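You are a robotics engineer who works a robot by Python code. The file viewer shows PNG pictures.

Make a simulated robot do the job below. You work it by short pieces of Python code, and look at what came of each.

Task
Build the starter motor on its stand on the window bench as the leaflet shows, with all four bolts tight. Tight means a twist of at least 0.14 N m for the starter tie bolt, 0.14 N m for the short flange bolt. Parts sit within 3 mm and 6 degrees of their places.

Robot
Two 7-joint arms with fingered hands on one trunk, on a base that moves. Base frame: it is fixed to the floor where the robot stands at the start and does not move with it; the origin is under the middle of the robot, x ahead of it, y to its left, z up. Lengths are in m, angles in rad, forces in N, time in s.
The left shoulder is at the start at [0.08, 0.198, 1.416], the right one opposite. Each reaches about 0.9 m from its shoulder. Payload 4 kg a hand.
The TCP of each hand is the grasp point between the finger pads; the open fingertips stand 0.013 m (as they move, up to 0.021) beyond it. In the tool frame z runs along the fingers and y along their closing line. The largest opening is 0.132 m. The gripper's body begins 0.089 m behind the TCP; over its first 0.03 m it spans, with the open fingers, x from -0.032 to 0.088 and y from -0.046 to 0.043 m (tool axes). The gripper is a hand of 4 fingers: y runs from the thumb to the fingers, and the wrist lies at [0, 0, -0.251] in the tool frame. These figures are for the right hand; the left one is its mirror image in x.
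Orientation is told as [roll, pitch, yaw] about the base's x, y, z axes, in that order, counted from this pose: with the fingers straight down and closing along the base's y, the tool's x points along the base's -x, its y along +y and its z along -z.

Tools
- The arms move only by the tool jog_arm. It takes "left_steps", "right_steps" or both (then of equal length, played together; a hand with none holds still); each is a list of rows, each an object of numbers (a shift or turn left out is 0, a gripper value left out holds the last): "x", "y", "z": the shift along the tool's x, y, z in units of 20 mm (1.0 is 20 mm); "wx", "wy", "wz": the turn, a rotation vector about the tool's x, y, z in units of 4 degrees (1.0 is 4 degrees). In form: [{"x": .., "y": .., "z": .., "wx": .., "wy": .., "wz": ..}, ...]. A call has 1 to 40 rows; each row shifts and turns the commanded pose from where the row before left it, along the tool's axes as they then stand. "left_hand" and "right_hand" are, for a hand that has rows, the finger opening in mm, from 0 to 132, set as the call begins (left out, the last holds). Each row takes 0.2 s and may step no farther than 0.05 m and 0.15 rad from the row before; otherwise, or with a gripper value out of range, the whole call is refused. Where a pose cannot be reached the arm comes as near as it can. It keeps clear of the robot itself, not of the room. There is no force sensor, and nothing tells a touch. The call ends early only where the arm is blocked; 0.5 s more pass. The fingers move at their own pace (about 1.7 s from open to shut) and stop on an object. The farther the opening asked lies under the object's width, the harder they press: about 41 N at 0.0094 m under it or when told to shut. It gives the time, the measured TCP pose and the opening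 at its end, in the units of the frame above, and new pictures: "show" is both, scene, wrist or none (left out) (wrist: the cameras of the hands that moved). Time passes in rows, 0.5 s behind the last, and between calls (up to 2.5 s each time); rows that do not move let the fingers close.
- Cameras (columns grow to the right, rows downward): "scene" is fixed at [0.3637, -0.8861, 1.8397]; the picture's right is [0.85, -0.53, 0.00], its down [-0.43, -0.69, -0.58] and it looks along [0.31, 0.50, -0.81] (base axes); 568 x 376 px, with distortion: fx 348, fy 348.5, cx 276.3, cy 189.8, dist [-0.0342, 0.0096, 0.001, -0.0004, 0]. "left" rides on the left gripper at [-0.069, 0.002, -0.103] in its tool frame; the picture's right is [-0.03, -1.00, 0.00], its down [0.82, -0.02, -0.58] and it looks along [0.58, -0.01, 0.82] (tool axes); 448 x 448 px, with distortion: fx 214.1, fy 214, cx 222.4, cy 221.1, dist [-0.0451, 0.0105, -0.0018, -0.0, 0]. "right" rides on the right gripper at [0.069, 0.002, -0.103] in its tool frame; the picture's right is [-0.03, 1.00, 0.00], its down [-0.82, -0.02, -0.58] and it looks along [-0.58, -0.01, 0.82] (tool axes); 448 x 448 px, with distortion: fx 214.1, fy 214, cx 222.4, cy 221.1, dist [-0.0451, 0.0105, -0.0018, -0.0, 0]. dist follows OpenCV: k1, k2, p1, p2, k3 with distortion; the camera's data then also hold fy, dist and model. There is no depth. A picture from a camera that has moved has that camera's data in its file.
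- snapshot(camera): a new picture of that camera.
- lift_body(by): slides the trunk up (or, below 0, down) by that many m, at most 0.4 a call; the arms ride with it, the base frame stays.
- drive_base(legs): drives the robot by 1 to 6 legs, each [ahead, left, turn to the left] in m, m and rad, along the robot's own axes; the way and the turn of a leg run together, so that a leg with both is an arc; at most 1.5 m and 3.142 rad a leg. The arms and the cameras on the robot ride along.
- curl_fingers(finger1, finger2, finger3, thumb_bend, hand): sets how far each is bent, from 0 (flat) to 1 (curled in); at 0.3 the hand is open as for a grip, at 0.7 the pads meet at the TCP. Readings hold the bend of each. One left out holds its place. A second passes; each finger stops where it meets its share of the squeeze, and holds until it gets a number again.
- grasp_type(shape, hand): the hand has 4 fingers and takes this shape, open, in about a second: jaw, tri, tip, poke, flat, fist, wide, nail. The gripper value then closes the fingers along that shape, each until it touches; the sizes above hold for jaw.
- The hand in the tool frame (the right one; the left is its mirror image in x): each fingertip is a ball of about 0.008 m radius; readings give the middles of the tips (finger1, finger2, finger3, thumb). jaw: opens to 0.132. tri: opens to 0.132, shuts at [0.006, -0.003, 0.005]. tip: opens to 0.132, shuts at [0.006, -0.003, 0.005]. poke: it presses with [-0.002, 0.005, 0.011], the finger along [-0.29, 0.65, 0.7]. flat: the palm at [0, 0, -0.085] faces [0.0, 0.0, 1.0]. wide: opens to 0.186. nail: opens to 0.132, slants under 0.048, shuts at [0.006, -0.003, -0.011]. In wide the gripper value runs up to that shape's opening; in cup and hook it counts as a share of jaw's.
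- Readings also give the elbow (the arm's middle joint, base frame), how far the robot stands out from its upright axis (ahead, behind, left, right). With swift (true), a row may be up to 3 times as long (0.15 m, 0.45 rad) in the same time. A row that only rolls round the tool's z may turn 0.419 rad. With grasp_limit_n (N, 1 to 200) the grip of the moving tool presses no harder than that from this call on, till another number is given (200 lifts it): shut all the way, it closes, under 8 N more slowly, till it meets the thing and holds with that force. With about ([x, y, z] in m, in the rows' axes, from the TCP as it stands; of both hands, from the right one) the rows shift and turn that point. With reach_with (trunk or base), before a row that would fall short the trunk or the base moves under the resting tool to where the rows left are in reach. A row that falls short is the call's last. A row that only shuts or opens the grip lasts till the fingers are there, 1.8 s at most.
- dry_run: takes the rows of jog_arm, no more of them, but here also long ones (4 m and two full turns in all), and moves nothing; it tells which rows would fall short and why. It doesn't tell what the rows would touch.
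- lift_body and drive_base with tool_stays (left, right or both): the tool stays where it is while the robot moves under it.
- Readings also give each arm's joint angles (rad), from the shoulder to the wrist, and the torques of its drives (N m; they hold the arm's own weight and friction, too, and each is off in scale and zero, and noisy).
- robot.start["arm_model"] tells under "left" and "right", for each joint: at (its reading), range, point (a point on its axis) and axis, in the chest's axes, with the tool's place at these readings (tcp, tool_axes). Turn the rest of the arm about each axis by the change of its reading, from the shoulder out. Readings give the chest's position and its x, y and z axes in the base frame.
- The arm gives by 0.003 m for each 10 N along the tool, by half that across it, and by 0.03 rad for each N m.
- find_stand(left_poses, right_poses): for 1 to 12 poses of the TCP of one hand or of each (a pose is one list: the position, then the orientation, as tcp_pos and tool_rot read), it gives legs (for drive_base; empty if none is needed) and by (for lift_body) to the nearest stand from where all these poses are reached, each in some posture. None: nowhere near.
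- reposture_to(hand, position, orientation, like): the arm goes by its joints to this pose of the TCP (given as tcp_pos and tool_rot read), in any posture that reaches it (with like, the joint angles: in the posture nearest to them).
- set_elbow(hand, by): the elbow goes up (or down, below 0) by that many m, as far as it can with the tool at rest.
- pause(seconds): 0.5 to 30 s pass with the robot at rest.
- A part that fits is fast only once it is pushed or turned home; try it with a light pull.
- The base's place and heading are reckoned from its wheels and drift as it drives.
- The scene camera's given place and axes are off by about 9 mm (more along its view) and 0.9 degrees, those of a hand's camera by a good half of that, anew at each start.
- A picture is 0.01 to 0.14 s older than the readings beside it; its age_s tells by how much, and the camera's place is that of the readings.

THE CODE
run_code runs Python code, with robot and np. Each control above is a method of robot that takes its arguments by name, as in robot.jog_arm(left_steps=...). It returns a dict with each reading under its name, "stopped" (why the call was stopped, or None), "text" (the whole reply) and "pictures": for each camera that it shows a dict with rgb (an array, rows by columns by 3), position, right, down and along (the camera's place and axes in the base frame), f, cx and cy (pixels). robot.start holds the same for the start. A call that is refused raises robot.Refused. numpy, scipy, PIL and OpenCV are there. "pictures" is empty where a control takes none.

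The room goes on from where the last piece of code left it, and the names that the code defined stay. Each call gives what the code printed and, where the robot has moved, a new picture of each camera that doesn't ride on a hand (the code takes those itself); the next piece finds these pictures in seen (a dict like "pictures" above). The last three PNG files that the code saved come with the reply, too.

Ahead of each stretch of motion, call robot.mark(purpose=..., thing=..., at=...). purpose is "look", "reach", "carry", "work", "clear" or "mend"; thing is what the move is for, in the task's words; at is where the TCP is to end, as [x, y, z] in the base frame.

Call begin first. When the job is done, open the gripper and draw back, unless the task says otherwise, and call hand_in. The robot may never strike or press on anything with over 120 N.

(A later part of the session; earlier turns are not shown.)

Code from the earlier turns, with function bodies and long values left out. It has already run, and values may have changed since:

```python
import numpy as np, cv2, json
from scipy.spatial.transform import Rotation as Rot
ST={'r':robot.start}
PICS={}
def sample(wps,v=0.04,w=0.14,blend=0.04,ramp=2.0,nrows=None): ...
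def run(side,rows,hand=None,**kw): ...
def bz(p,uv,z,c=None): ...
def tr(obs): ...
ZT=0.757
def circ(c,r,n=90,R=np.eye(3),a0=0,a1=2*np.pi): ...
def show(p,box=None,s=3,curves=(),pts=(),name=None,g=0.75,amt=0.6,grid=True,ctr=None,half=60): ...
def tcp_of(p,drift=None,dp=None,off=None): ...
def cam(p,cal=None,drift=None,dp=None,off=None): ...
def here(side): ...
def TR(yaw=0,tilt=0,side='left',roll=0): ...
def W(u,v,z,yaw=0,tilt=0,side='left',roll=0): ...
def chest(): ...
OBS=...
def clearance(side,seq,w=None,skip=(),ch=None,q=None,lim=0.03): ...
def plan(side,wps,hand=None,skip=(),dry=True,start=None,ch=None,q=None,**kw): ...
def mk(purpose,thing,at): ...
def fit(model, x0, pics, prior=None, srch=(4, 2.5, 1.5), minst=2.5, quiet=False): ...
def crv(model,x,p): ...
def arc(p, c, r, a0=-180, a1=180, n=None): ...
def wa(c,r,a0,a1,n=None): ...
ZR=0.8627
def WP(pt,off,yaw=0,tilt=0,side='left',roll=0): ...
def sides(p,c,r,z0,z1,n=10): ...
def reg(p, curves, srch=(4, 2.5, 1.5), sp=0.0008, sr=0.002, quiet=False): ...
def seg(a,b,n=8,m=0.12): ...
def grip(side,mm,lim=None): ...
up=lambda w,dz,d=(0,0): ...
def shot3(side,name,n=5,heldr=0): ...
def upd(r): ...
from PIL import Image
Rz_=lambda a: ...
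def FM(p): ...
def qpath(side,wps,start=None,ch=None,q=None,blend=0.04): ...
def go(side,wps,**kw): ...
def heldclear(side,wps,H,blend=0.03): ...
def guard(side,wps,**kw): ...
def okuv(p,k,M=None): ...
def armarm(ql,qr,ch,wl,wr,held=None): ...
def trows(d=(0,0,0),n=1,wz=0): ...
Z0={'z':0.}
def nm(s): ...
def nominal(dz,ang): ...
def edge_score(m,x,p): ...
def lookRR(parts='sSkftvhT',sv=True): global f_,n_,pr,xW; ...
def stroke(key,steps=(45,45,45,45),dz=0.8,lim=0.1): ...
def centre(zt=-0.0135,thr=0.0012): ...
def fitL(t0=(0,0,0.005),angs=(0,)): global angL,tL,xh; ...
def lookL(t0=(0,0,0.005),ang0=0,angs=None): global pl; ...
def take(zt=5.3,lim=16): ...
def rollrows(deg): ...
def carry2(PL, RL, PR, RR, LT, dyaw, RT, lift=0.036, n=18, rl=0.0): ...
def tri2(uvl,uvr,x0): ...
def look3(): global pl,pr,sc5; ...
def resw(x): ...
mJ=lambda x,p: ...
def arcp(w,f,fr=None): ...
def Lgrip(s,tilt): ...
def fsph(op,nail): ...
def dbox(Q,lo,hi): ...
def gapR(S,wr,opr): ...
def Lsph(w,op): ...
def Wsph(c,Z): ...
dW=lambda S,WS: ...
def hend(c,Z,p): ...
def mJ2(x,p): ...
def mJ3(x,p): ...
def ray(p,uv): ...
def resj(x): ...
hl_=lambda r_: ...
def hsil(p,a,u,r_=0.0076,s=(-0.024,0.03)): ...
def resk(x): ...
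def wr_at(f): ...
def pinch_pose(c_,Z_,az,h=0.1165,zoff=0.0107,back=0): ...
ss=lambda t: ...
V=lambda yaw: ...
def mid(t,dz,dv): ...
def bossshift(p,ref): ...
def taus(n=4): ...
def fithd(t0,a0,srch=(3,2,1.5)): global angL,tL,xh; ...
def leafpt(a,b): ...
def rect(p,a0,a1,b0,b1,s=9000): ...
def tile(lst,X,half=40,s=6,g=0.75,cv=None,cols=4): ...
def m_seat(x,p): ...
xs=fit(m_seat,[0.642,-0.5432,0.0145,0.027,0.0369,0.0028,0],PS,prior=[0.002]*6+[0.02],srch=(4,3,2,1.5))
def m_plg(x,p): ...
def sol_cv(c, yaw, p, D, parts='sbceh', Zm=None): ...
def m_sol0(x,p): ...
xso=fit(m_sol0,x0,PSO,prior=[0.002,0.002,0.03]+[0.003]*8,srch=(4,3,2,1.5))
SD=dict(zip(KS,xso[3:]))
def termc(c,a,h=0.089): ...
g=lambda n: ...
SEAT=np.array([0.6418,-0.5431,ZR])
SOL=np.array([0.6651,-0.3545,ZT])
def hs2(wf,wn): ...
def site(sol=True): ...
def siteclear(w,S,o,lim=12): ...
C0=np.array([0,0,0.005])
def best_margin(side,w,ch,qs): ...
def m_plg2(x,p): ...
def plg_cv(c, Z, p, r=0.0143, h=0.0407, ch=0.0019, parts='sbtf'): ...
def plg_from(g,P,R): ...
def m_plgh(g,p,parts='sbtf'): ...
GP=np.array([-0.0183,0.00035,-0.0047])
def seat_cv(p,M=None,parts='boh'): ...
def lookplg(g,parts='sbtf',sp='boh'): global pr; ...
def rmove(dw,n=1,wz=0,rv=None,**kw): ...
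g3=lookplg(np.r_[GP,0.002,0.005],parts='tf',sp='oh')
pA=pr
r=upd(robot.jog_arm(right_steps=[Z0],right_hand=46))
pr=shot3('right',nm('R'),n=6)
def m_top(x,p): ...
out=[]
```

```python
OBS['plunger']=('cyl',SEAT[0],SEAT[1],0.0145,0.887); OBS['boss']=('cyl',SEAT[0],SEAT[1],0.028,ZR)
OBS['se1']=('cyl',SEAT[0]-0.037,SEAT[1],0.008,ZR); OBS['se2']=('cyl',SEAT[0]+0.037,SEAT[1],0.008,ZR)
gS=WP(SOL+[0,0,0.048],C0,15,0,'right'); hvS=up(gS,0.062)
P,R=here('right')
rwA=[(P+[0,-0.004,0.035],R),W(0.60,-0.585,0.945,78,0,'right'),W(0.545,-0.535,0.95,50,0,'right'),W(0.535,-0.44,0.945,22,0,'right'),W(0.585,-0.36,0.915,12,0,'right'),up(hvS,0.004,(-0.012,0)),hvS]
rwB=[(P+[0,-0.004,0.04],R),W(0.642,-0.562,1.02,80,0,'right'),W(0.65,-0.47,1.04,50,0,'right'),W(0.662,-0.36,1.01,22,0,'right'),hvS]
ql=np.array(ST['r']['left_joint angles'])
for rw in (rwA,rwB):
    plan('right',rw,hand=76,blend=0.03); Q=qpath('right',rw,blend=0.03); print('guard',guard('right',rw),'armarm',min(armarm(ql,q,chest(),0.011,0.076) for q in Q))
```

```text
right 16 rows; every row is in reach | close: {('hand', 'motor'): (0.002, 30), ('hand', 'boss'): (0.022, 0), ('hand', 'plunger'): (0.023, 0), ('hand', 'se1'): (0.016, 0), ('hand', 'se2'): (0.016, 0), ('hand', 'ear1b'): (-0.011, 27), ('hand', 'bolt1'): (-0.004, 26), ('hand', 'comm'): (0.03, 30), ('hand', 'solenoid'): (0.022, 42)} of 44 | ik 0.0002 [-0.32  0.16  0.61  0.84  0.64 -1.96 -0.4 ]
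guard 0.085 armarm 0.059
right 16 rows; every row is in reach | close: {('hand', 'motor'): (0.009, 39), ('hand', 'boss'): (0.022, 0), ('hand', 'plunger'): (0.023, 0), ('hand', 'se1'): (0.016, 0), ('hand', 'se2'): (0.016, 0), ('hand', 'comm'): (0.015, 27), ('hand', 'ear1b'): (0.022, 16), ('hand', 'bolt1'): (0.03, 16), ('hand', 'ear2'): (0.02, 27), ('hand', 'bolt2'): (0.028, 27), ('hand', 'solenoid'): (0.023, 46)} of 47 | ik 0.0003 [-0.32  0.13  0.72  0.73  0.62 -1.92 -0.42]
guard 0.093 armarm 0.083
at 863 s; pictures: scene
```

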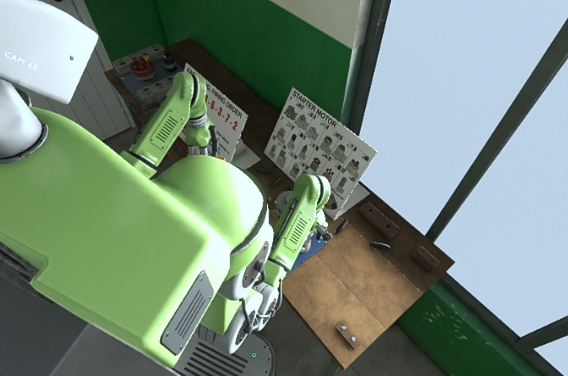

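```python
rw=[(P+[0,-0.004,0.04],R),W(0.642,-0.566,1.025,82,0,'right'),W(0.65,-0.47,1.05,50,0,'right'),W(0.662,-0.348,1.02,20,0,'right'),hvS]
plan('right',rw,hand=62,blend=0.03); print(guard('right',rw))
mk('reach','solenoid',gS[0])
r=go('right',rw,hand=62,v=0.035,blend=0.03,ramp=3,pre=1,post=1,grasp_limit_n=20); print(r['right_fingertips'])
pr=shot3('right',nm('R'),n=6)
def sol_full(c,Z,p,parts='sbceht'):
    o=Z.T@(cam(p)[0]-c); q={'_o':o,'side':p['side']}; cs=sol_cv(np.zeros(3),0,q,SD,parts); out=[]
    if 'f' in parts: cs+=[arc(q,[0,0,SD['ht']-0.0012],0.0245,130,230,12)]
    if 'u' in parts: cs+=[arc(q,[0,0,0.0003],SD['r'],-50,50,14)]
    for k in cs:
        w=np.ones(len(k))
        if k[:,2].max()<0.012 and k[:,2].min()>0.005:
            t=np.linspace(0.02,0.9,60)[:,None,None]; Q=k[None]+t*(o-k)[None]; w=w*~(((np.linalg.norm(Q[...,:2],axis=2)<0.0285)&(Q[...,2]<0.071)).any(0))
        k,w2=okuv(p,k@Z.T+c,FM(p)); out.append((k,w*w2))
    return out
m_solb=lambda x,p:sol_full(np.r_[x[:2],ZT],Rz_(x[2]),p,'sbcehu')
x=fit(m_solb,xso[:3],[pr],prior=[0.003,0.003,0.03],srch=(4,3,2,1.5)); print(np.degrees(x[2]))
show(pr,box=(110,100,330,320),s=5,curves=crv(m_solb,x,pr),name='a.png');
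lookL(t0=(0,0,0.0039),angs=(-2,)); fithd((0,0,0.0039),-2)
```

```text
right 17 rows; every row is in reach | close: {('hand', 'motor'): (0.013, 49), ('hand', 'boss'): (0.018, 0), ('hand', 'plunger'): (0.016, 0), ('hand', 'se1'): (0.016, 0), ('hand', 'se2'): (0.016, 0), ('hand', 'comm'): (0.023, 28), ('hand', 'solenoid'): (0.019, 49)} of 50 | ik 0.0003 [-0.32  0.12  0.74  0.71  0.61 -1.91 -0.43]
0.091
right 19 rows; at [ 0.6645 -0.3546  0.8743] err mm [-0.6 -0.1 -0.7] deg [0.07 0.27 0.27] grip 0.0623 q [-0.326, 0.131, 0.75, 0.648, 0.59, -1.85, -0.457] t 868.7
[[0.018, 0.0387, 0.0053], [-0.0176, 0.0392, 0.0056], [-0.0182, -0.0387, 0.0051], [0.0178, -0.0396, 0.0051]]
fit [ 664.8 -355.6 1841.4] +- [0.11 0.12 5.07] rms px 0.34 n 96
105.50521977142805
a.png R249 box (110, 100, 330, 320) s 5
L328 handle [ 0.1 -0.3  3.4] turn -1.9 world [ 0.5218 -0.2225  1.0474] -49.8 score 1148
[ 0.1 -0.3  3.4] -1.9 [ 0.5218 -0.2225  1.0475] -49.8 1148
at 869 s; pictures: scene, a.png
```

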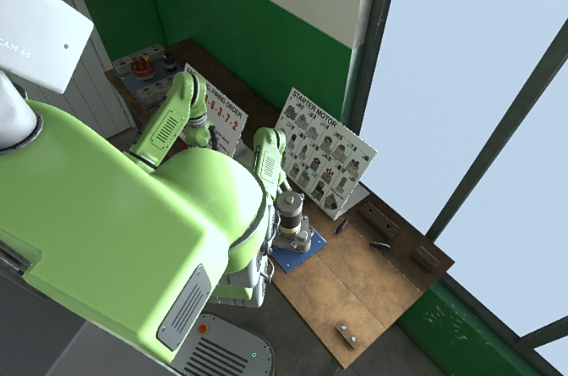

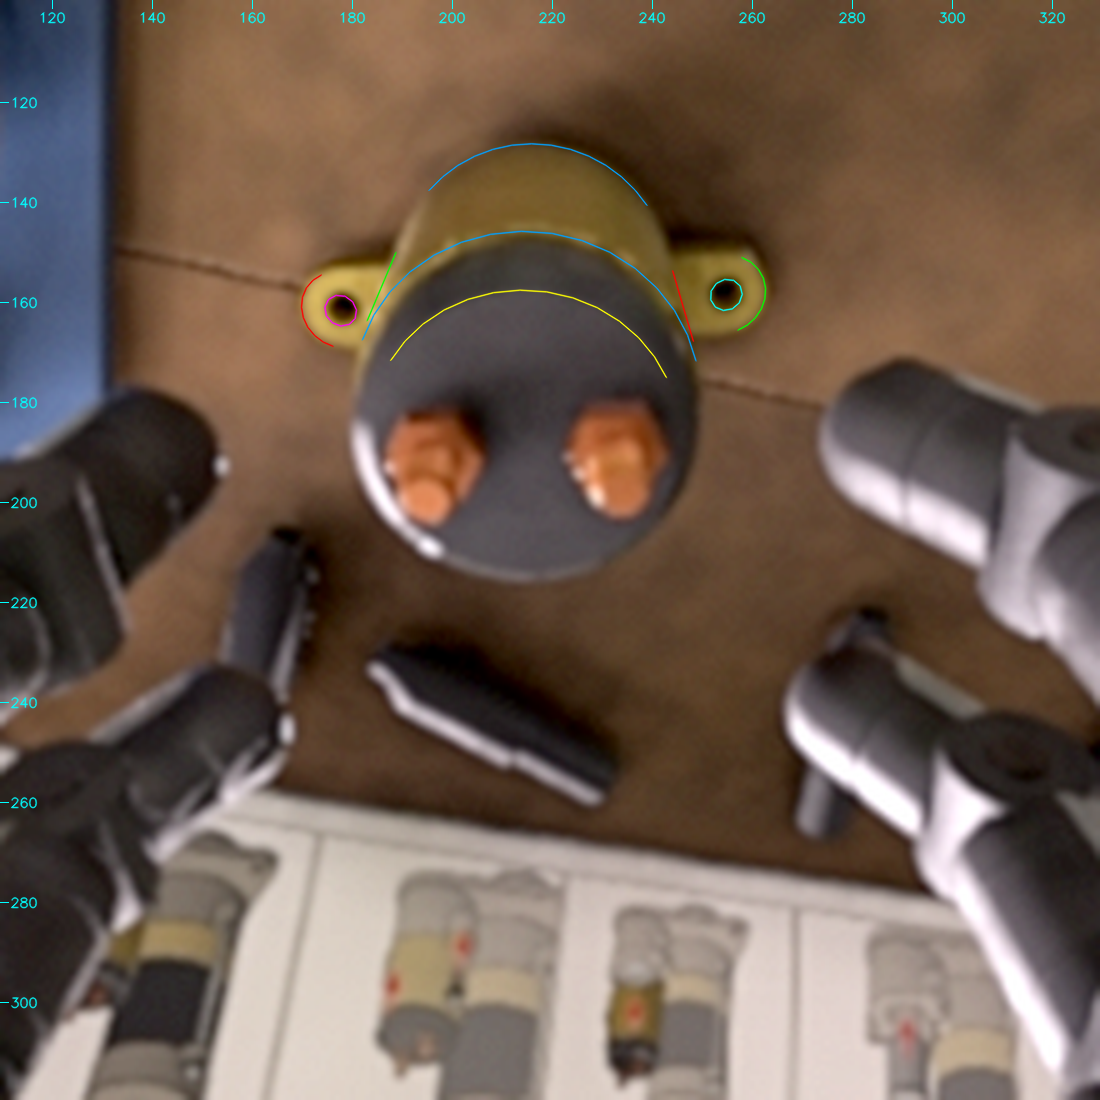

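```python
xS=x.copy(); gS=WP(np.r_[xS[:2],ZT+0.048],C0,np.degrees(xS[2])-90,0,'right')
r=go('right',[gS],v=0.018,post=1)
pr=shot3('right',nm('R'),n=6)
m_solb=lambda x,p:sol_full(np.r_[x[:2],ZT],Rz_(x[2]),p,'bcehuf')
x=fit(m_solb,xS,[pr],prior=[0.003,0.003,0.03],srch=(4,3,2,1.5)); P,R=tcp_of(pr); print(np.degrees(x[2]),'in tool',(R.T@(np.r_[x[:2],ZT+0.048]-P)*1000).round(1))
show(pr,box=(100,110,340,350),s=4,curves=crv(m_solb,x,pr),name='a.png');
```

```text
right 6 rows; at [ 0.6651 -0.3565  0.8118] err mm [ 0.3 -0.9 -1.3] deg [-0.04 -0.37 -0.25] grip 0.0623 q [-0.328, 0.241, 0.545, 0.572, 0.476, -1.613, -0.56] t 870.5
fit [ 665.5 -355.1 1826.6] +- [0.1  0.13 5.86] rms px 0.4 n 72
104.65392357306547 in tool [-0.6  1.3  3.7]
a.png R250 box (100, 110, 340, 350) s 4
at 870 s; pictures: scene, a.png
```

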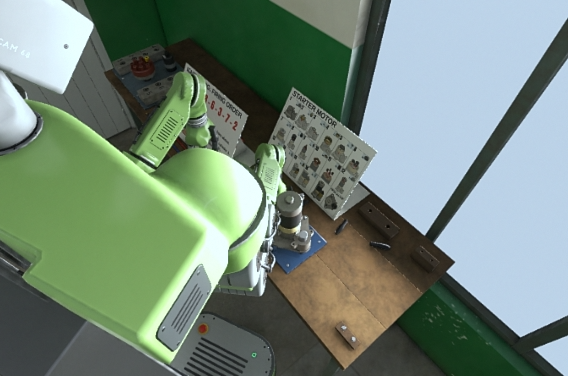

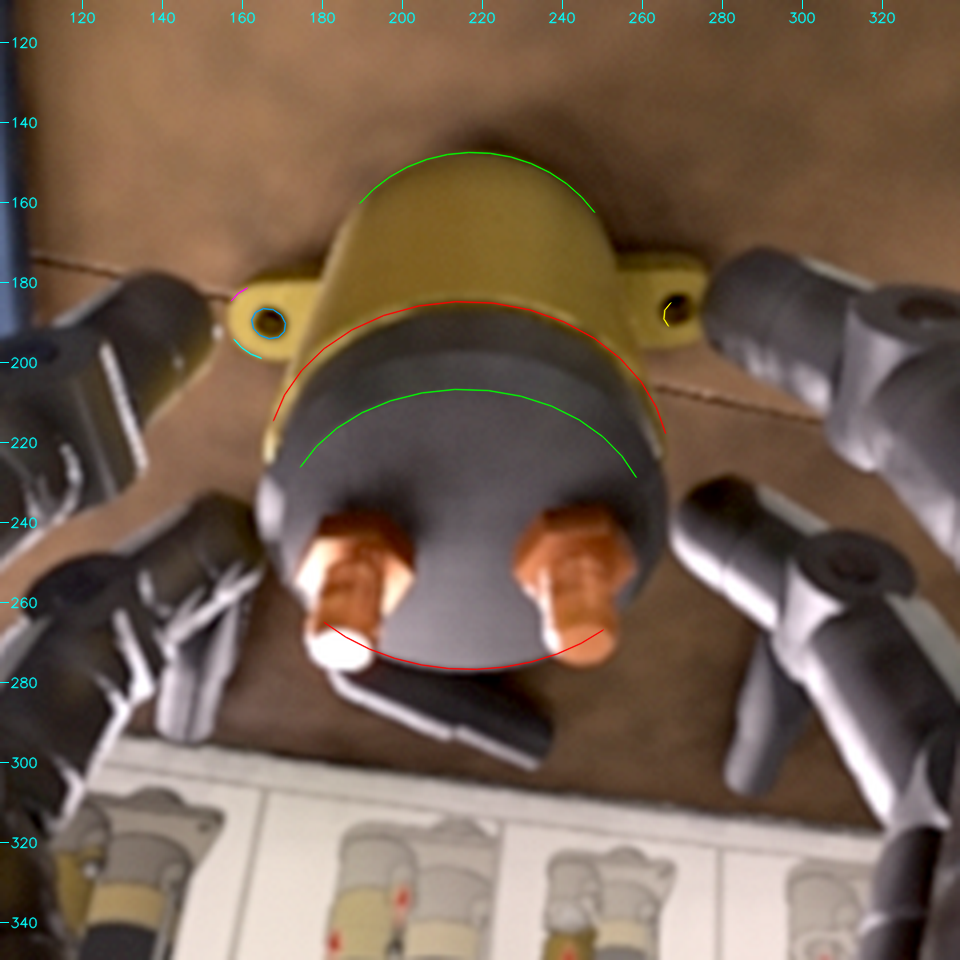

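```python
xS=x.copy(); pS0=pr
r=grip('right',32,30)
pr=shot3('right',nm('R'),n=6); pS1=pr
x=fit(m_solb,xS,[pr],prior=[0.003,0.003,0.003],srch=(4,3,2,1.5)); P,R=tcp_of(pr); print(np.degrees(x[2]),'in tool',(R.T@(np.r_[x[:2],ZT+0.048]-P)*1000).round(1))
Image.fromarray(np.hstack([show(p,box=(140,135,300,295),s=6,curves=crv(m_solb,x_,p)) for p,x_ in ((pS0,xS),(pr,x))])).save('a.png')
```

```text
right tips [[0.0175, 0.025, 0.0041], [-0.018, 0.0259, 0.0052], [-0.0176, -0.0257, 0.0043], [0.0196, -0.0241, 0.0047]] bend [0.6, 0.59, 0.59, 0.59] grip 0.0374 t 872.5
fit [ 665.6 -356.  1826.6] +- [0.09 0.15 3.  ] rms px 0.28 n 47
104.65392357284128 in tool [-0.6  0.6  3.3]
at 873 s; pictures: scene, a.png
```

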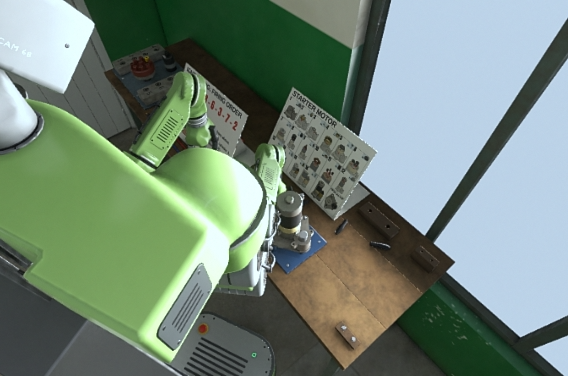

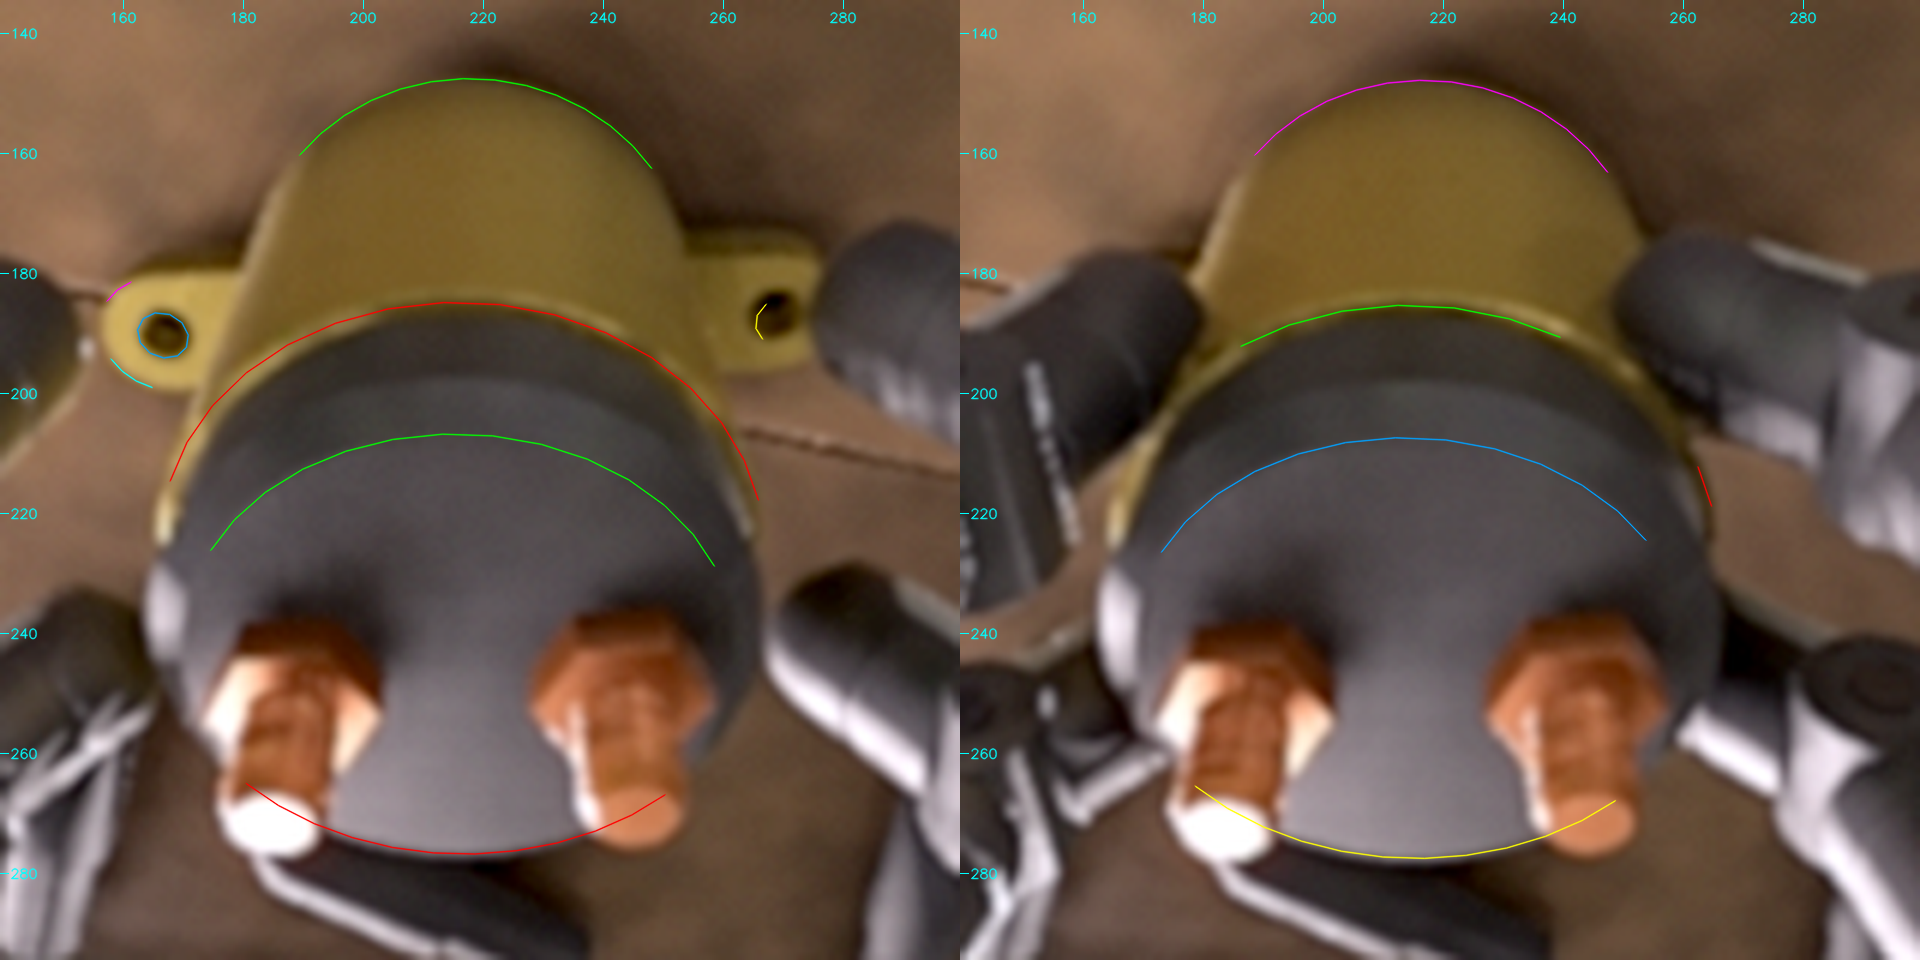

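```python
hA=bz(pS0,(166.8,190.2),ZT+0.009); hB=bz(pS0,(268.8,186.6),ZT+0.009); print(hA,hB,np.linalg.norm(hB-hA),np.degrees(np.arctan2(*(hB-hA)[[1,0]])),(hA+hB)/2)
def m_sh(x,p):
    c=np.r_[x[:2],ZT]; Z=Rz_(x[2]); a=Z[:,0]
    return [wa(c+s*a*0.0371+[0,0,0.009],x[3],0,360,16) for s in (-1,1)]
xe=fit(m_sh,np.r_[xS,0.003],[pS0],prior=[0.002,0.002,0.03,0.001],srch=(2,1.5)); print(np.degrees(xe[2]))
def term_cv(c,Z,T): return [circ(c+Z@np.array([s*T[0],0,T[1]]),T[2],14,R=Z,a0=0,a1=2*np.pi) for s in (-1,1)]
def m_t(x,p):
    c=np.r_[xe[:2]+x[3:5],ZT]; Z=Rz_(xe[2]+x[5]); o=cam(p)[0]; out=[]
    for s in (-1,1):
        k=c+Z@np.array([s*x[0],0,x[1]]); out.append(arc(p,k,x[2],70,290,14))
    return out
xt=fit(m_t,[0.013,0.0855,0.0034,0,0,0],[pS0],prior=[0.0003,0.003,0.001,0.0005,0.0005,0.03],srch=(3,2,1.5)); print(np.degrees(xt[5]))
show(pS0,box=(140,165,300,295),s=8,curves=crv(m_sh,xe,pS0)+crv(m_t,xt,pS0),name='a.png');
```

```text
[ 0.6747 -0.3909  0.7691] [ 0.6551 -0.3202  0.7691] 0.07343018054701497 105.43006560915877 [ 0.6649 -0.3556  0.7691]
fit [ 665.  -355.1 1837.1    3.1] +- [0.15 0.2  4.15 0.12] rms px 0.37 n 32
105.2580115651541
fit [12.9 86.1  3.4  0.2 -0.4  0.2] +- [0.12 0.45 0.13 0.47 0.13 9.91] rms px 0.31 n 28
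0.012245094618990801
a.png R250 box (140, 165, 300, 295) s 8
at 873 s; pictures: a.png
```

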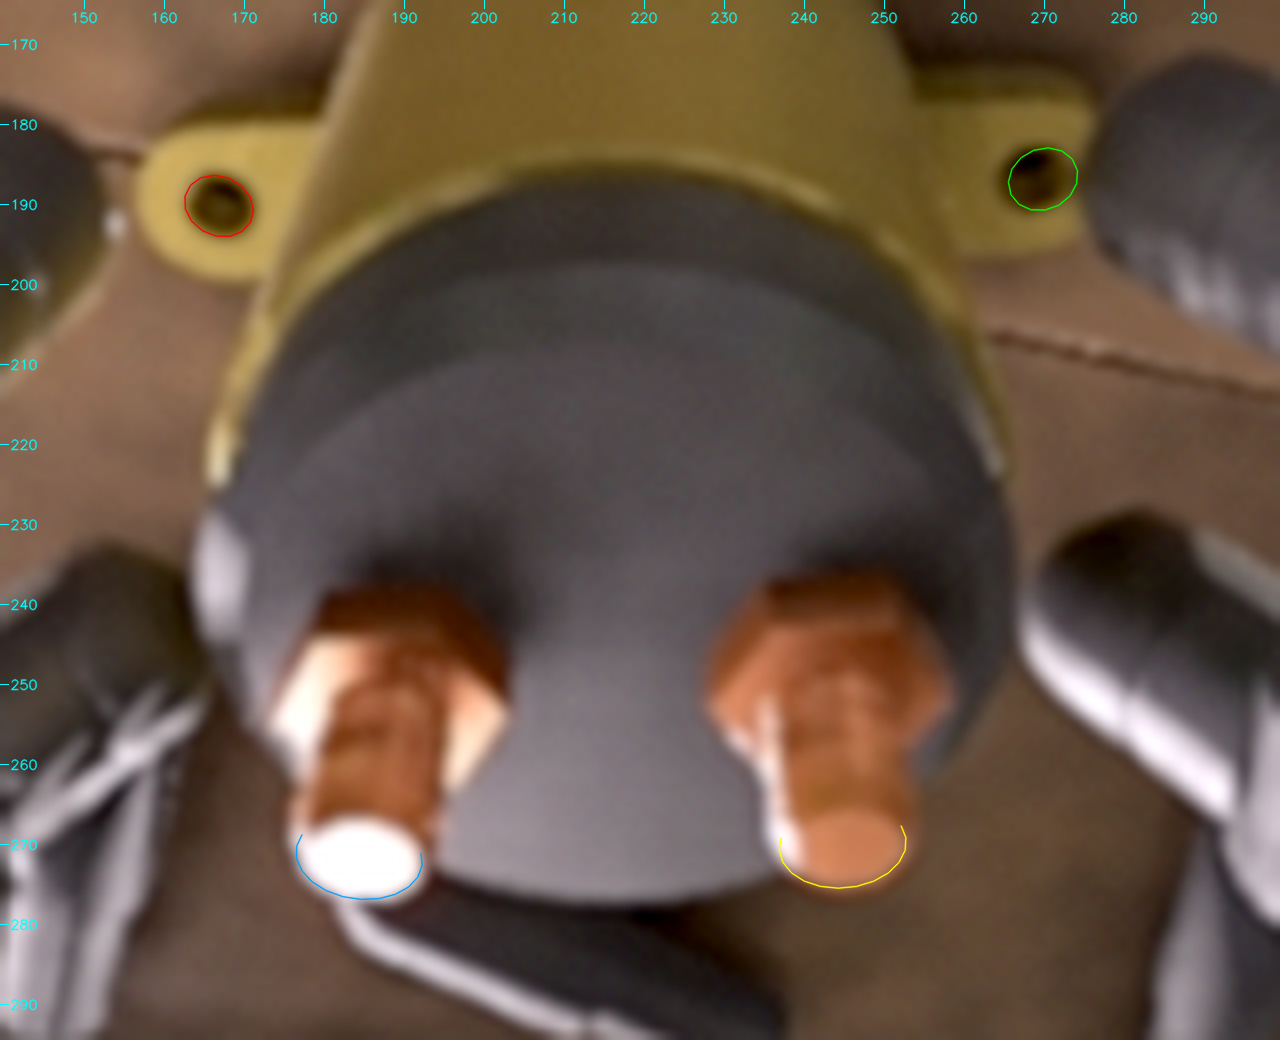

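```python
ZS0=np.array([[0,1,0],[1,0,0],[0,0,-1.]])
def sol_from(g,P,R): return P+R@g[:3],R@Rot.from_rotvec(g[3:6]).as_matrix()@ZS0
def sol_to(c,Z,p):
    P,R=tcp_of(p); return np.r_[R.T@(c-P),Rot.from_matrix(R.T@Z@ZS0.T).as_rotvec()]
def sol_top(c,Z,p,nut=(0.0054,0.0695)):
    o=Z.T@(cam(p)[0]-c); q={'_o':o,'side':p['side']}; C=[]; sg=np.sign(o[1])
    for s in (-1,1):
        C.append(arc(q,[s*0.0129,0,0.0861],0.0034,70,290,12)); C.append(seg([s*0.0129-0.003,sg*nut[0],nut[1]],[s*0.0129+0.003,sg*nut[0],nut[1]],5))
    C.append(arc(q,[0,0,SD['ht']-0.0012],0.0245,160,200,8))
    return [okuv(p,k@Z.T+c) for k in C]
def m_solh(g,p,parts='bcu'):
    c,Z=sol_from(g,*tcp_of(p)); return sol_full(c,Z,p,parts)+sol_top(c,Z,p)
g0=sol_to(np.r_[xe[:2],ZT],Rz_(xe[2]),pS0); print(g0*1000)
ga=fit(m_solh,g0,[pS0],prior=[0.001,0.001,0.001,0.01,0.01,0.02],srch=(2,1.5))
gb=fit(m_solh,ga,[pS1],prior=[0.001,0.001,0.001,0.01,0.01,0.02],srch=(3,2,1.5))
mk('carry','solenoid',SEAT+[0,0,0.052])
r=run('right',trows((0,0,-6),1)+trows((0,0,-24),2)); print(r['right_fingertips'],r['right_joint torques'])
pr=shot3('right',nm('R'),n=6); gc=fit(m_solh,gb,[pr],prior=[0.001,0.001,0.001,0.01,0.01,0.02],srch=(3,2,1.5))
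Image.fromarray(np.hstack([show(p,box=(140,135,300,295),s=6,curves=crv(m_solh,g_,p)) for p,g_ in ((pS1,gb),(pr,gc))])).save('a.png')
```

```text
[ 0.1347  1.5016 51.7454 -2.3169  6.0782 -0.0928]
fit [-0.5  0.9 51.8 -1.1  1.8  0. ] +- [0.19 0.27 0.21 3.62 2.99 9.99] rms px 0.31 n 79
fit [-0.7  0.8 51.5 -4.8  2.1  3.7] +- [0.22 0.31 0.22 4.   3.21 9.25] rms px 0.32 n 78
[[0.0175, 0.025, 0.0041], [-0.018, 0.0259, 0.0052], [-0.0176, -0.0257, 0.0043], [0.0196, -0.0241, 0.0047]] [-0.03, 17.04, 13.39, 7.12, -0.11, 0.09, 0.02]
fit [-0.7  0.8 51.4 -4.9  0.9 -0.9] +- [0.21 0.3  0.21 3.9  3.16 9.53] rms px 0.32 n 76
at 874 s; pictures: scene, a.png
```

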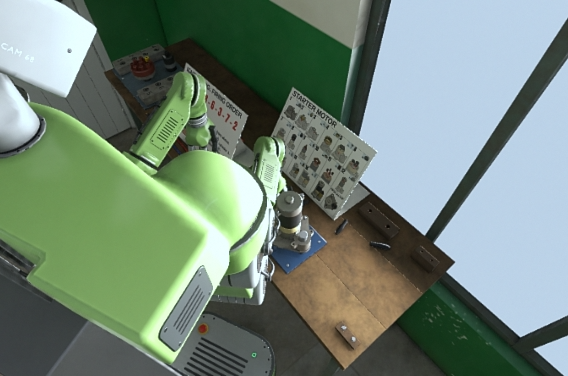

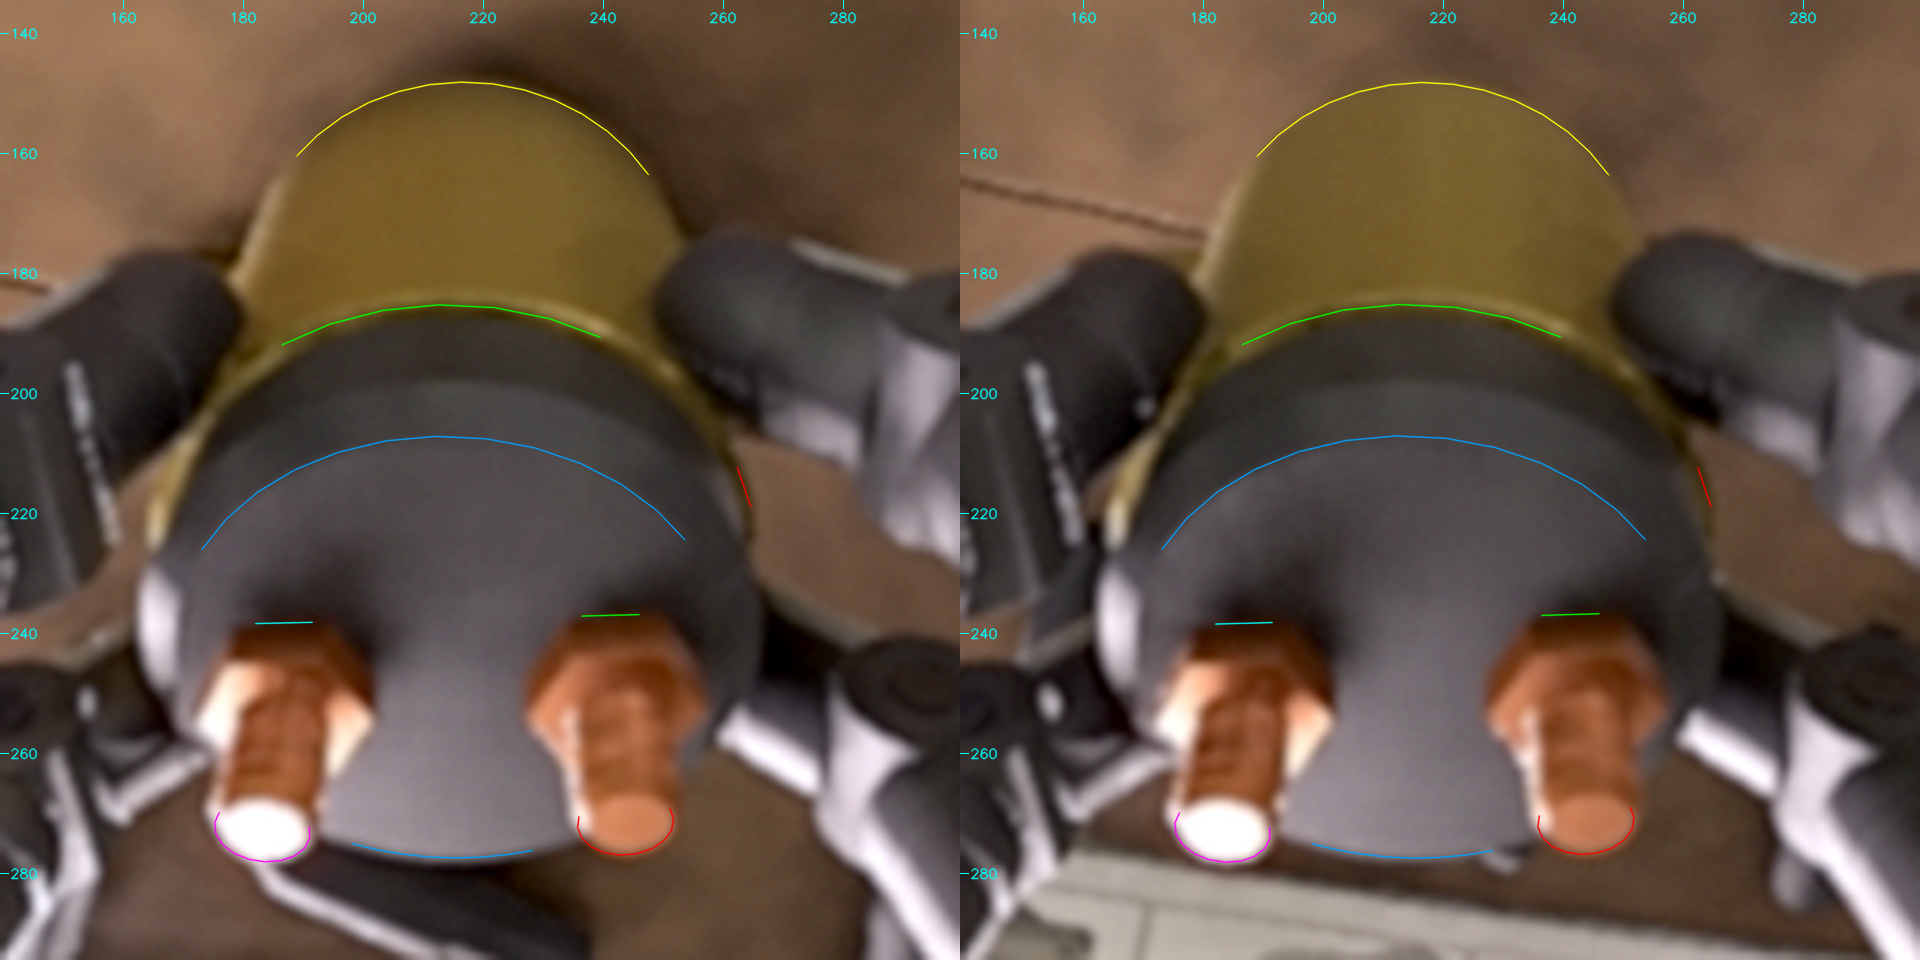

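```python
GS=np.array([-0.0004,0.001,0.0515,-0.004,0.002,0.0]); OBS.pop('solenoid',None)
def sol_pose(c,yaw=np.pi+xs[6],g=None):
    g=GS if g is None else g; R=Rz_(yaw)@ZS0.T@Rot.from_rotvec(g[3:6]).as_matrix().T; return (np.array(c)-R@g[:3],R)
hv=sol_pose(SEAT+[0,-0.003,0.031]); print(hv[0],np.degrees(Rot.from_matrix(TR(90,0,'right').T@hv[1]).as_rotvec()))
rw=[W(0.682,-0.352,0.895,15,0,'right'),W(0.738,-0.385,0.945,17,0,'right'),W(0.765,-0.475,0.955,32,0,'right'),W(0.735,-0.572,0.955,62,0,'right'),W(0.662,-0.585,0.953,87,0,'right'),up(hv,0.003,(0,-0.012)),hv]
plan('right',rw,hand=38,blend=0.03); print(guard('right',rw))
HSO=np.array([[0,0,z,0.0275] for z in (0.024,0.01)]+[[0,s*0.037,0.047,0.009] for s in (-1,1)]+[[0.024*np.cos(a),0.024*np.sin(a),0.048,0.0035] for a in np.arange(0,6.28,0.4)]+[[0,0,0.048,0.0035]])
hc=heldclear('right',rw,HSO,blend=0.03)
```

```text
[ 0.6426 -0.5466  0.9452] [ 0.2294 -0.1141  0.2625]
right 16 rows; every row is in reach | close: {('hand', 'motor'): (0.012, 43), ('hand', 'ear2'): (-0.0, 25), ('hand', 'bolt2'): (0.007, 25)} of 44 | ik 0.0002 [ 0.02 -0.47  1.01  1.32  0.89 -2.37 -1.81]
0.094
held clear {'bench': (0.032, 0), 'ear2': (0.036, 50), 'bolt2': (0.027, 53), 'motor': (0.004, 87), 'se2': (0.027, 87), 'plunger': (0.007, 87), 'boss': (0.027, 87), 'se1': (0.026, 87), 'comm': (0.032, 87)}
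at 874 s; pictures: scene
```

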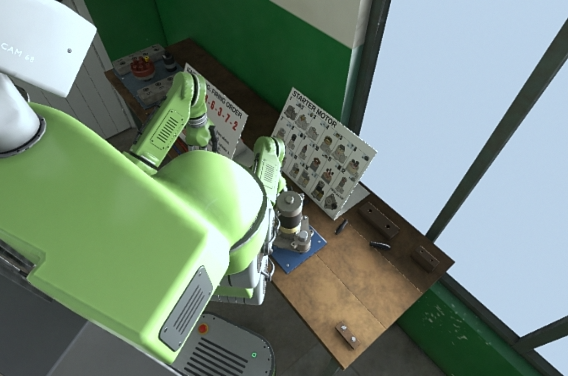

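```python
rw=[W(0.682,-0.352,0.895,15,0,'right'),W(0.742,-0.385,0.945,15,0,'right'),W(0.775,-0.48,0.96,20,0,'right'),W(0.752,-0.585,0.96,48,0,'right'),W(0.665,-0.60,0.955,84,0,'right'),up(hv,0.003,(0,-0.014)),hv]
plan('right',rw,hand=38,blend=0.03); print(guard('right',rw)); hc=heldclear('right',rw,HSO,blend=0.03)
fine=sample([here('right')]+rw,v=0.01,w=0.08,blend=0.03,ramp=0); b_=clearance('right',fine,0.038,())[0]; assert min(v[0] for v in b_.values())>0.011,b_
r=go('right',rw,v=0.028,blend=0.03,ramp=3,post=1); print(r['right_fingertips'])
pr=shot3('right',nm('R'),n=6); gd=fit(m_solh,gc,[pr],prior=[0.001,0.001,0.001,0.01,0.01,0.02],srch=(3,2,1.5))
show(pr,box=(110,90,330,310),s=5,curves=crv(m_solh,gd,pr)+crv(lambda x,p:seat_cv(p),0,pr),name='a.png');
```

```text
right 18 rows; every row is in reach | close: {('hand', 'motor'): (0.012, 48), ('hand', 'ear2'): (0.017, 27), ('hand', 'bolt2'): (0.024, 27)} of 49 | ik 0.0002 [ 0.02 -0.47  1.01  1.33  0.89 -2.37 -1.8 ]
0.092
held clear {'bench': (0.032, 0), 'plunger': (0.007, 96), 'boss': (0.027, 96), 'motor': (0.004, 96), 'se2': (0.027, 96), 'se1': (0.026, 96), 'comm': (0.032, 96)}
right 22 rows; at [ 0.6448 -0.5471  0.9444] err mm [ 2.2 -0.5 -0.8] deg [-0.13 -0.08 -0.2 ] grip 0.0373 q [0.021, -0.48, 1.052, 1.297, 0.885, -2.368, -1.799] t 879.5
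[[0.0175, 0.025, 0.0041], [-0.018, 0.0259, 0.0052], [-0.0176, -0.0257, 0.0043], [0.0196, -0.0241, 0.0047]]
fit [-0.6  0.5 51.9  1.   4.4  7.9] +- [0.18 0.27 0.25 3.85 3.04 8.47] rms px 0.39 n 76
a.png R253 box (110, 90, 330, 310) s 5
at 879 s; pictures: scene, a.png
```

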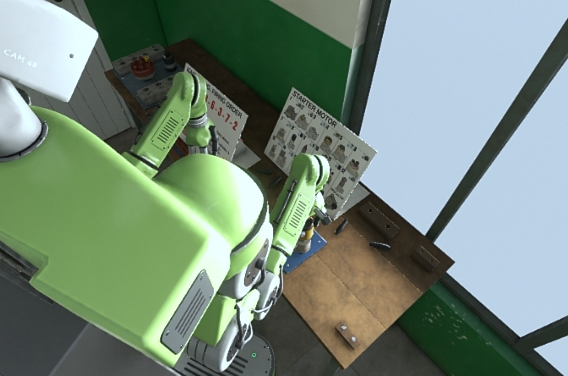

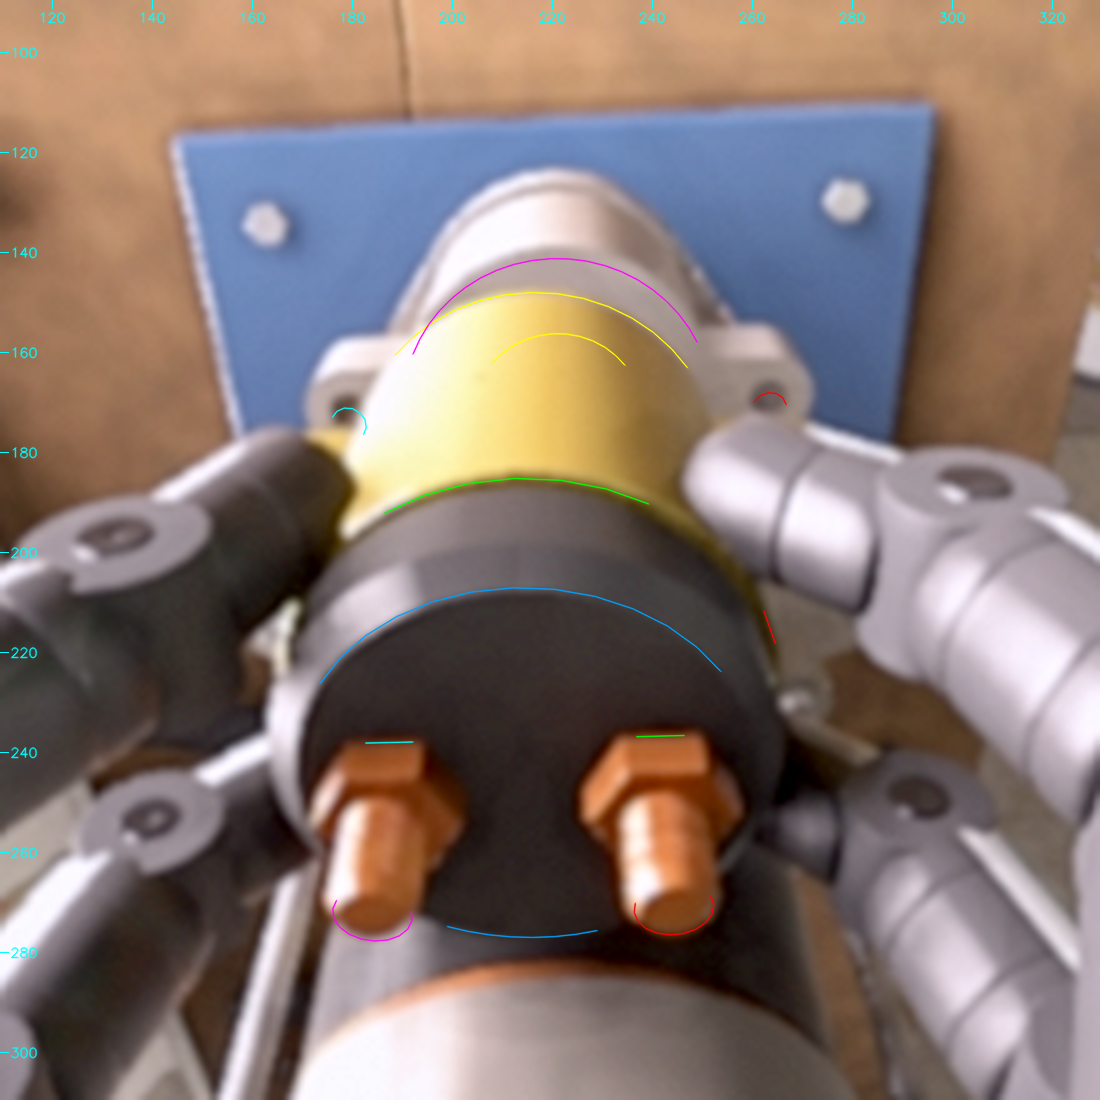

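```python
p4=PICS['R244']; p8=PICS['R248']
Xh,e=tr([(p4,(152,159.5)),(PICS['R240'],(329.5,174))]); print('hex',Xh,e)
Xc,e=tr([(p4,(131.5,141)),(PICS['R240'],(301,172))]); print('corner',Xc,e)
def m_stand(x,p):
    u0,u1,v0,z,a,hu0,hu1,hv_,hz,hr=x; f=lambda u,v,zz:np.array([u,v+a*(u-0.642),zz])
    cs=[seg(f(u0,v0,z),f(u1,v0,z),20,0.06),wa(f(hu0,hv_,hz),hr,0,360,12),wa(f(hu1,hv_,hz),hr,0,360,12)]
    return [okuv(p,k,FM(p)) for k in cs]
h2=bz(p4,(281,155.5),Xh[2]); c2=bz(p4,(300,134.5),Xc[2]); print(h2,c2)
xst=fit(m_stand,[c2[0],Xc[0],(Xc[1]+c2[1])/2,Xc[2],0,h2[0],Xh[0],(Xh[1]+h2[1])/2,Xh[2],0.0048],[PICS[n] for n in ('R244','R245','R246','R247','R248')],prior=[1e-4,1e-4,0.002,0.0003,0.02,0.002,0.002,0.002,0.0003,0.001],srch=(3,2,1.5))
def site_cv(p,parts='oh'): return seat_cv(p,parts=parts)+m_stand(xst,p)
def looksol(g,parts='oh',new=True,hp='bcu'):
    global pr
    if new: pr=shot3('right',nm('R'),n=6)
    reg(pr,site_cv(pr,parts),srch=(5,3,2,1.5),sp=np.array([0.003,0.003,0.0006]),sr=0.001)
    m=lambda g,p:m_solh(g,p,hp); g=fit(m,g,[pr],prior=[0.0007,0.0007,0.0005,0.008,0.008,0.02],srch=(2,1.5)); c,Z=sol_from(g,*tcp_of(pr))
    print('bottom-seat',((c-SEAT)*1000).round(1),'lean',np.degrees(Z[:2,2]).round(1),'ears',round(np.degrees(np.arctan(Z[1,0]/Z[0,0])-xs[6]),2))
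    show(pr,box=(120,100,320,300),s=6,curves=crv(m,g,pr)+crv(lambda x,p:site_cv(p,parts),0,pr),name='a.png'); return g
gd=looksol(GS,new=False)
```

```text
hex [ 0.7127 -0.5562  0.7709] [[np.float64(0.3), np.float64(-0.4)], [np.float64(0.0), np.float64(0.6)]]
corner [ 0.7316 -0.5759  0.7663] [[np.float64(0.5), np.float64(-0.8)], [np.float64(0.1), np.float64(1.0)]]
[ 0.5729 -0.5553  0.7709] [ 0.5542 -0.5756  0.7663]
fit [ 554.2  731.6 -576.   766.2   -1.   573.1  713.  -555.6  770.9    4.7] +- [0.1  0.1  0.1  0.3  1.13 0.18 0.18 0.15 0.3  0.08] rms px 0.24 n 220
reg R253 [ 0.   1.9  0.2 -0.1  0.   0.1] rms px 0.29 79
fit [-0.6  0.6 51.8 -0.1  3.5  7.6] +- [0.17 0.26 0.23 3.66 2.87 8.44] rms px 0.39 n 76
bottom-seat [ 2.8 -1.5 30.1] lean [-0.3  0.2] ears -0.63
a.png R253 box (120, 100, 320, 300) s 6
at 879 s; pictures: a.png
```

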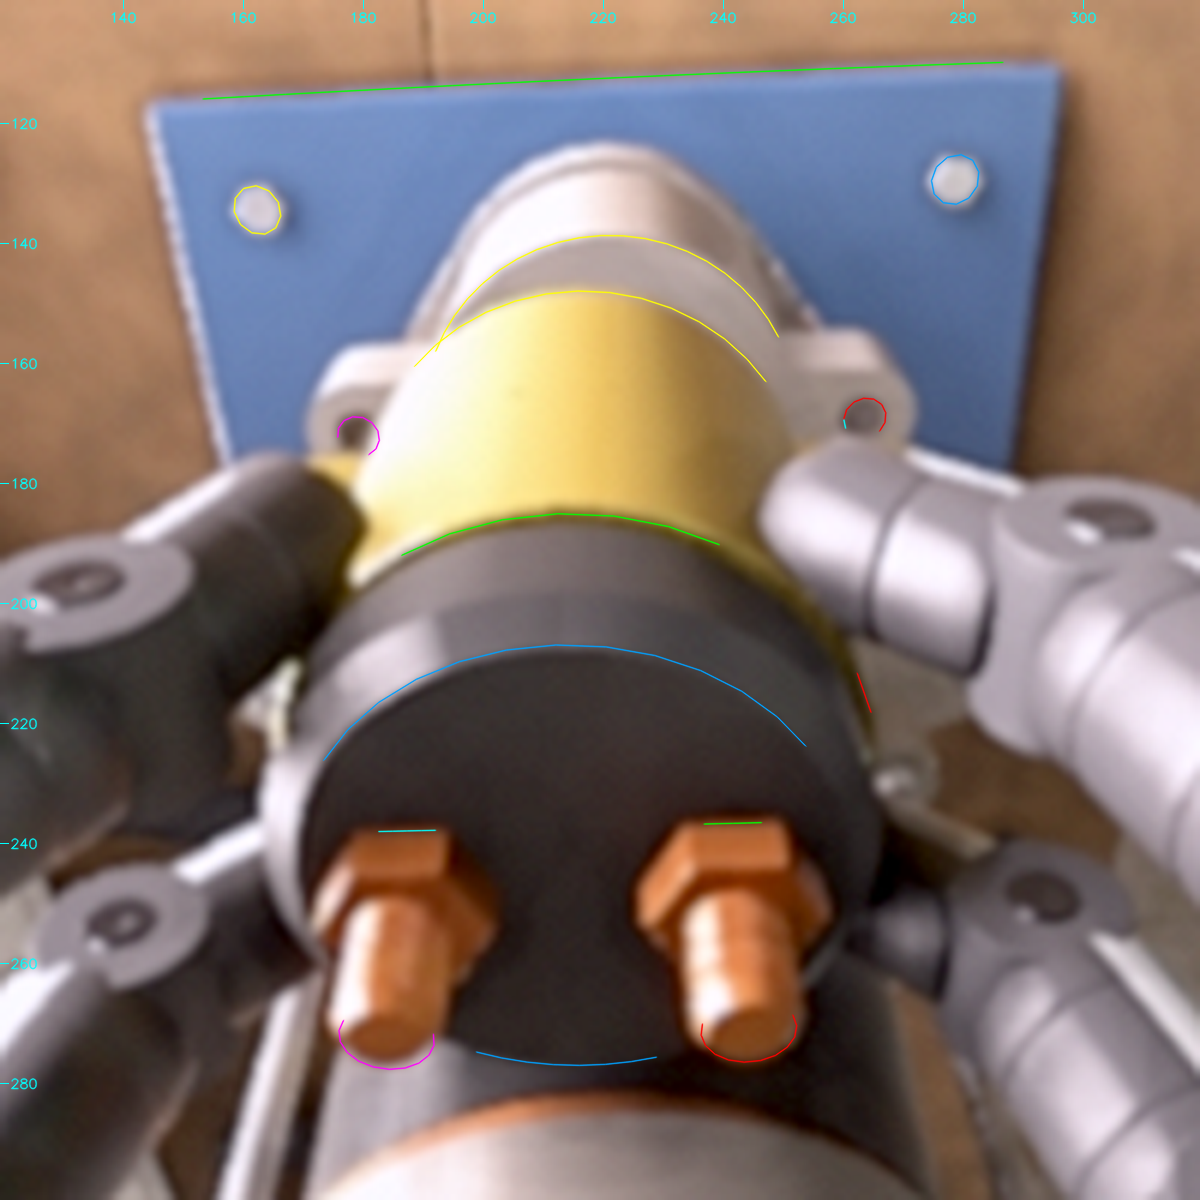

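```python
r=rmove((-2.1,0.9,-4.6),2,wz=-0.2); gd=looksol(GS)
```

```text
reg R254 [-0.7  1.1  0.  -0.   0.  -0. ] rms px 0.28 74
fit [-0.7  0.7 51.9  2.9  4.2  8.2] +- [0.17 0.25 0.23 3.51 2.91 8.18] rms px 0.38 n 78
bottom-seat [ 0.3 -1.5 26.6] lean [-0.4  0.2] ears -0.09
a.png R254 box (120, 100, 320, 300) s 6
at 880 s; pictures: scene, a.png
```

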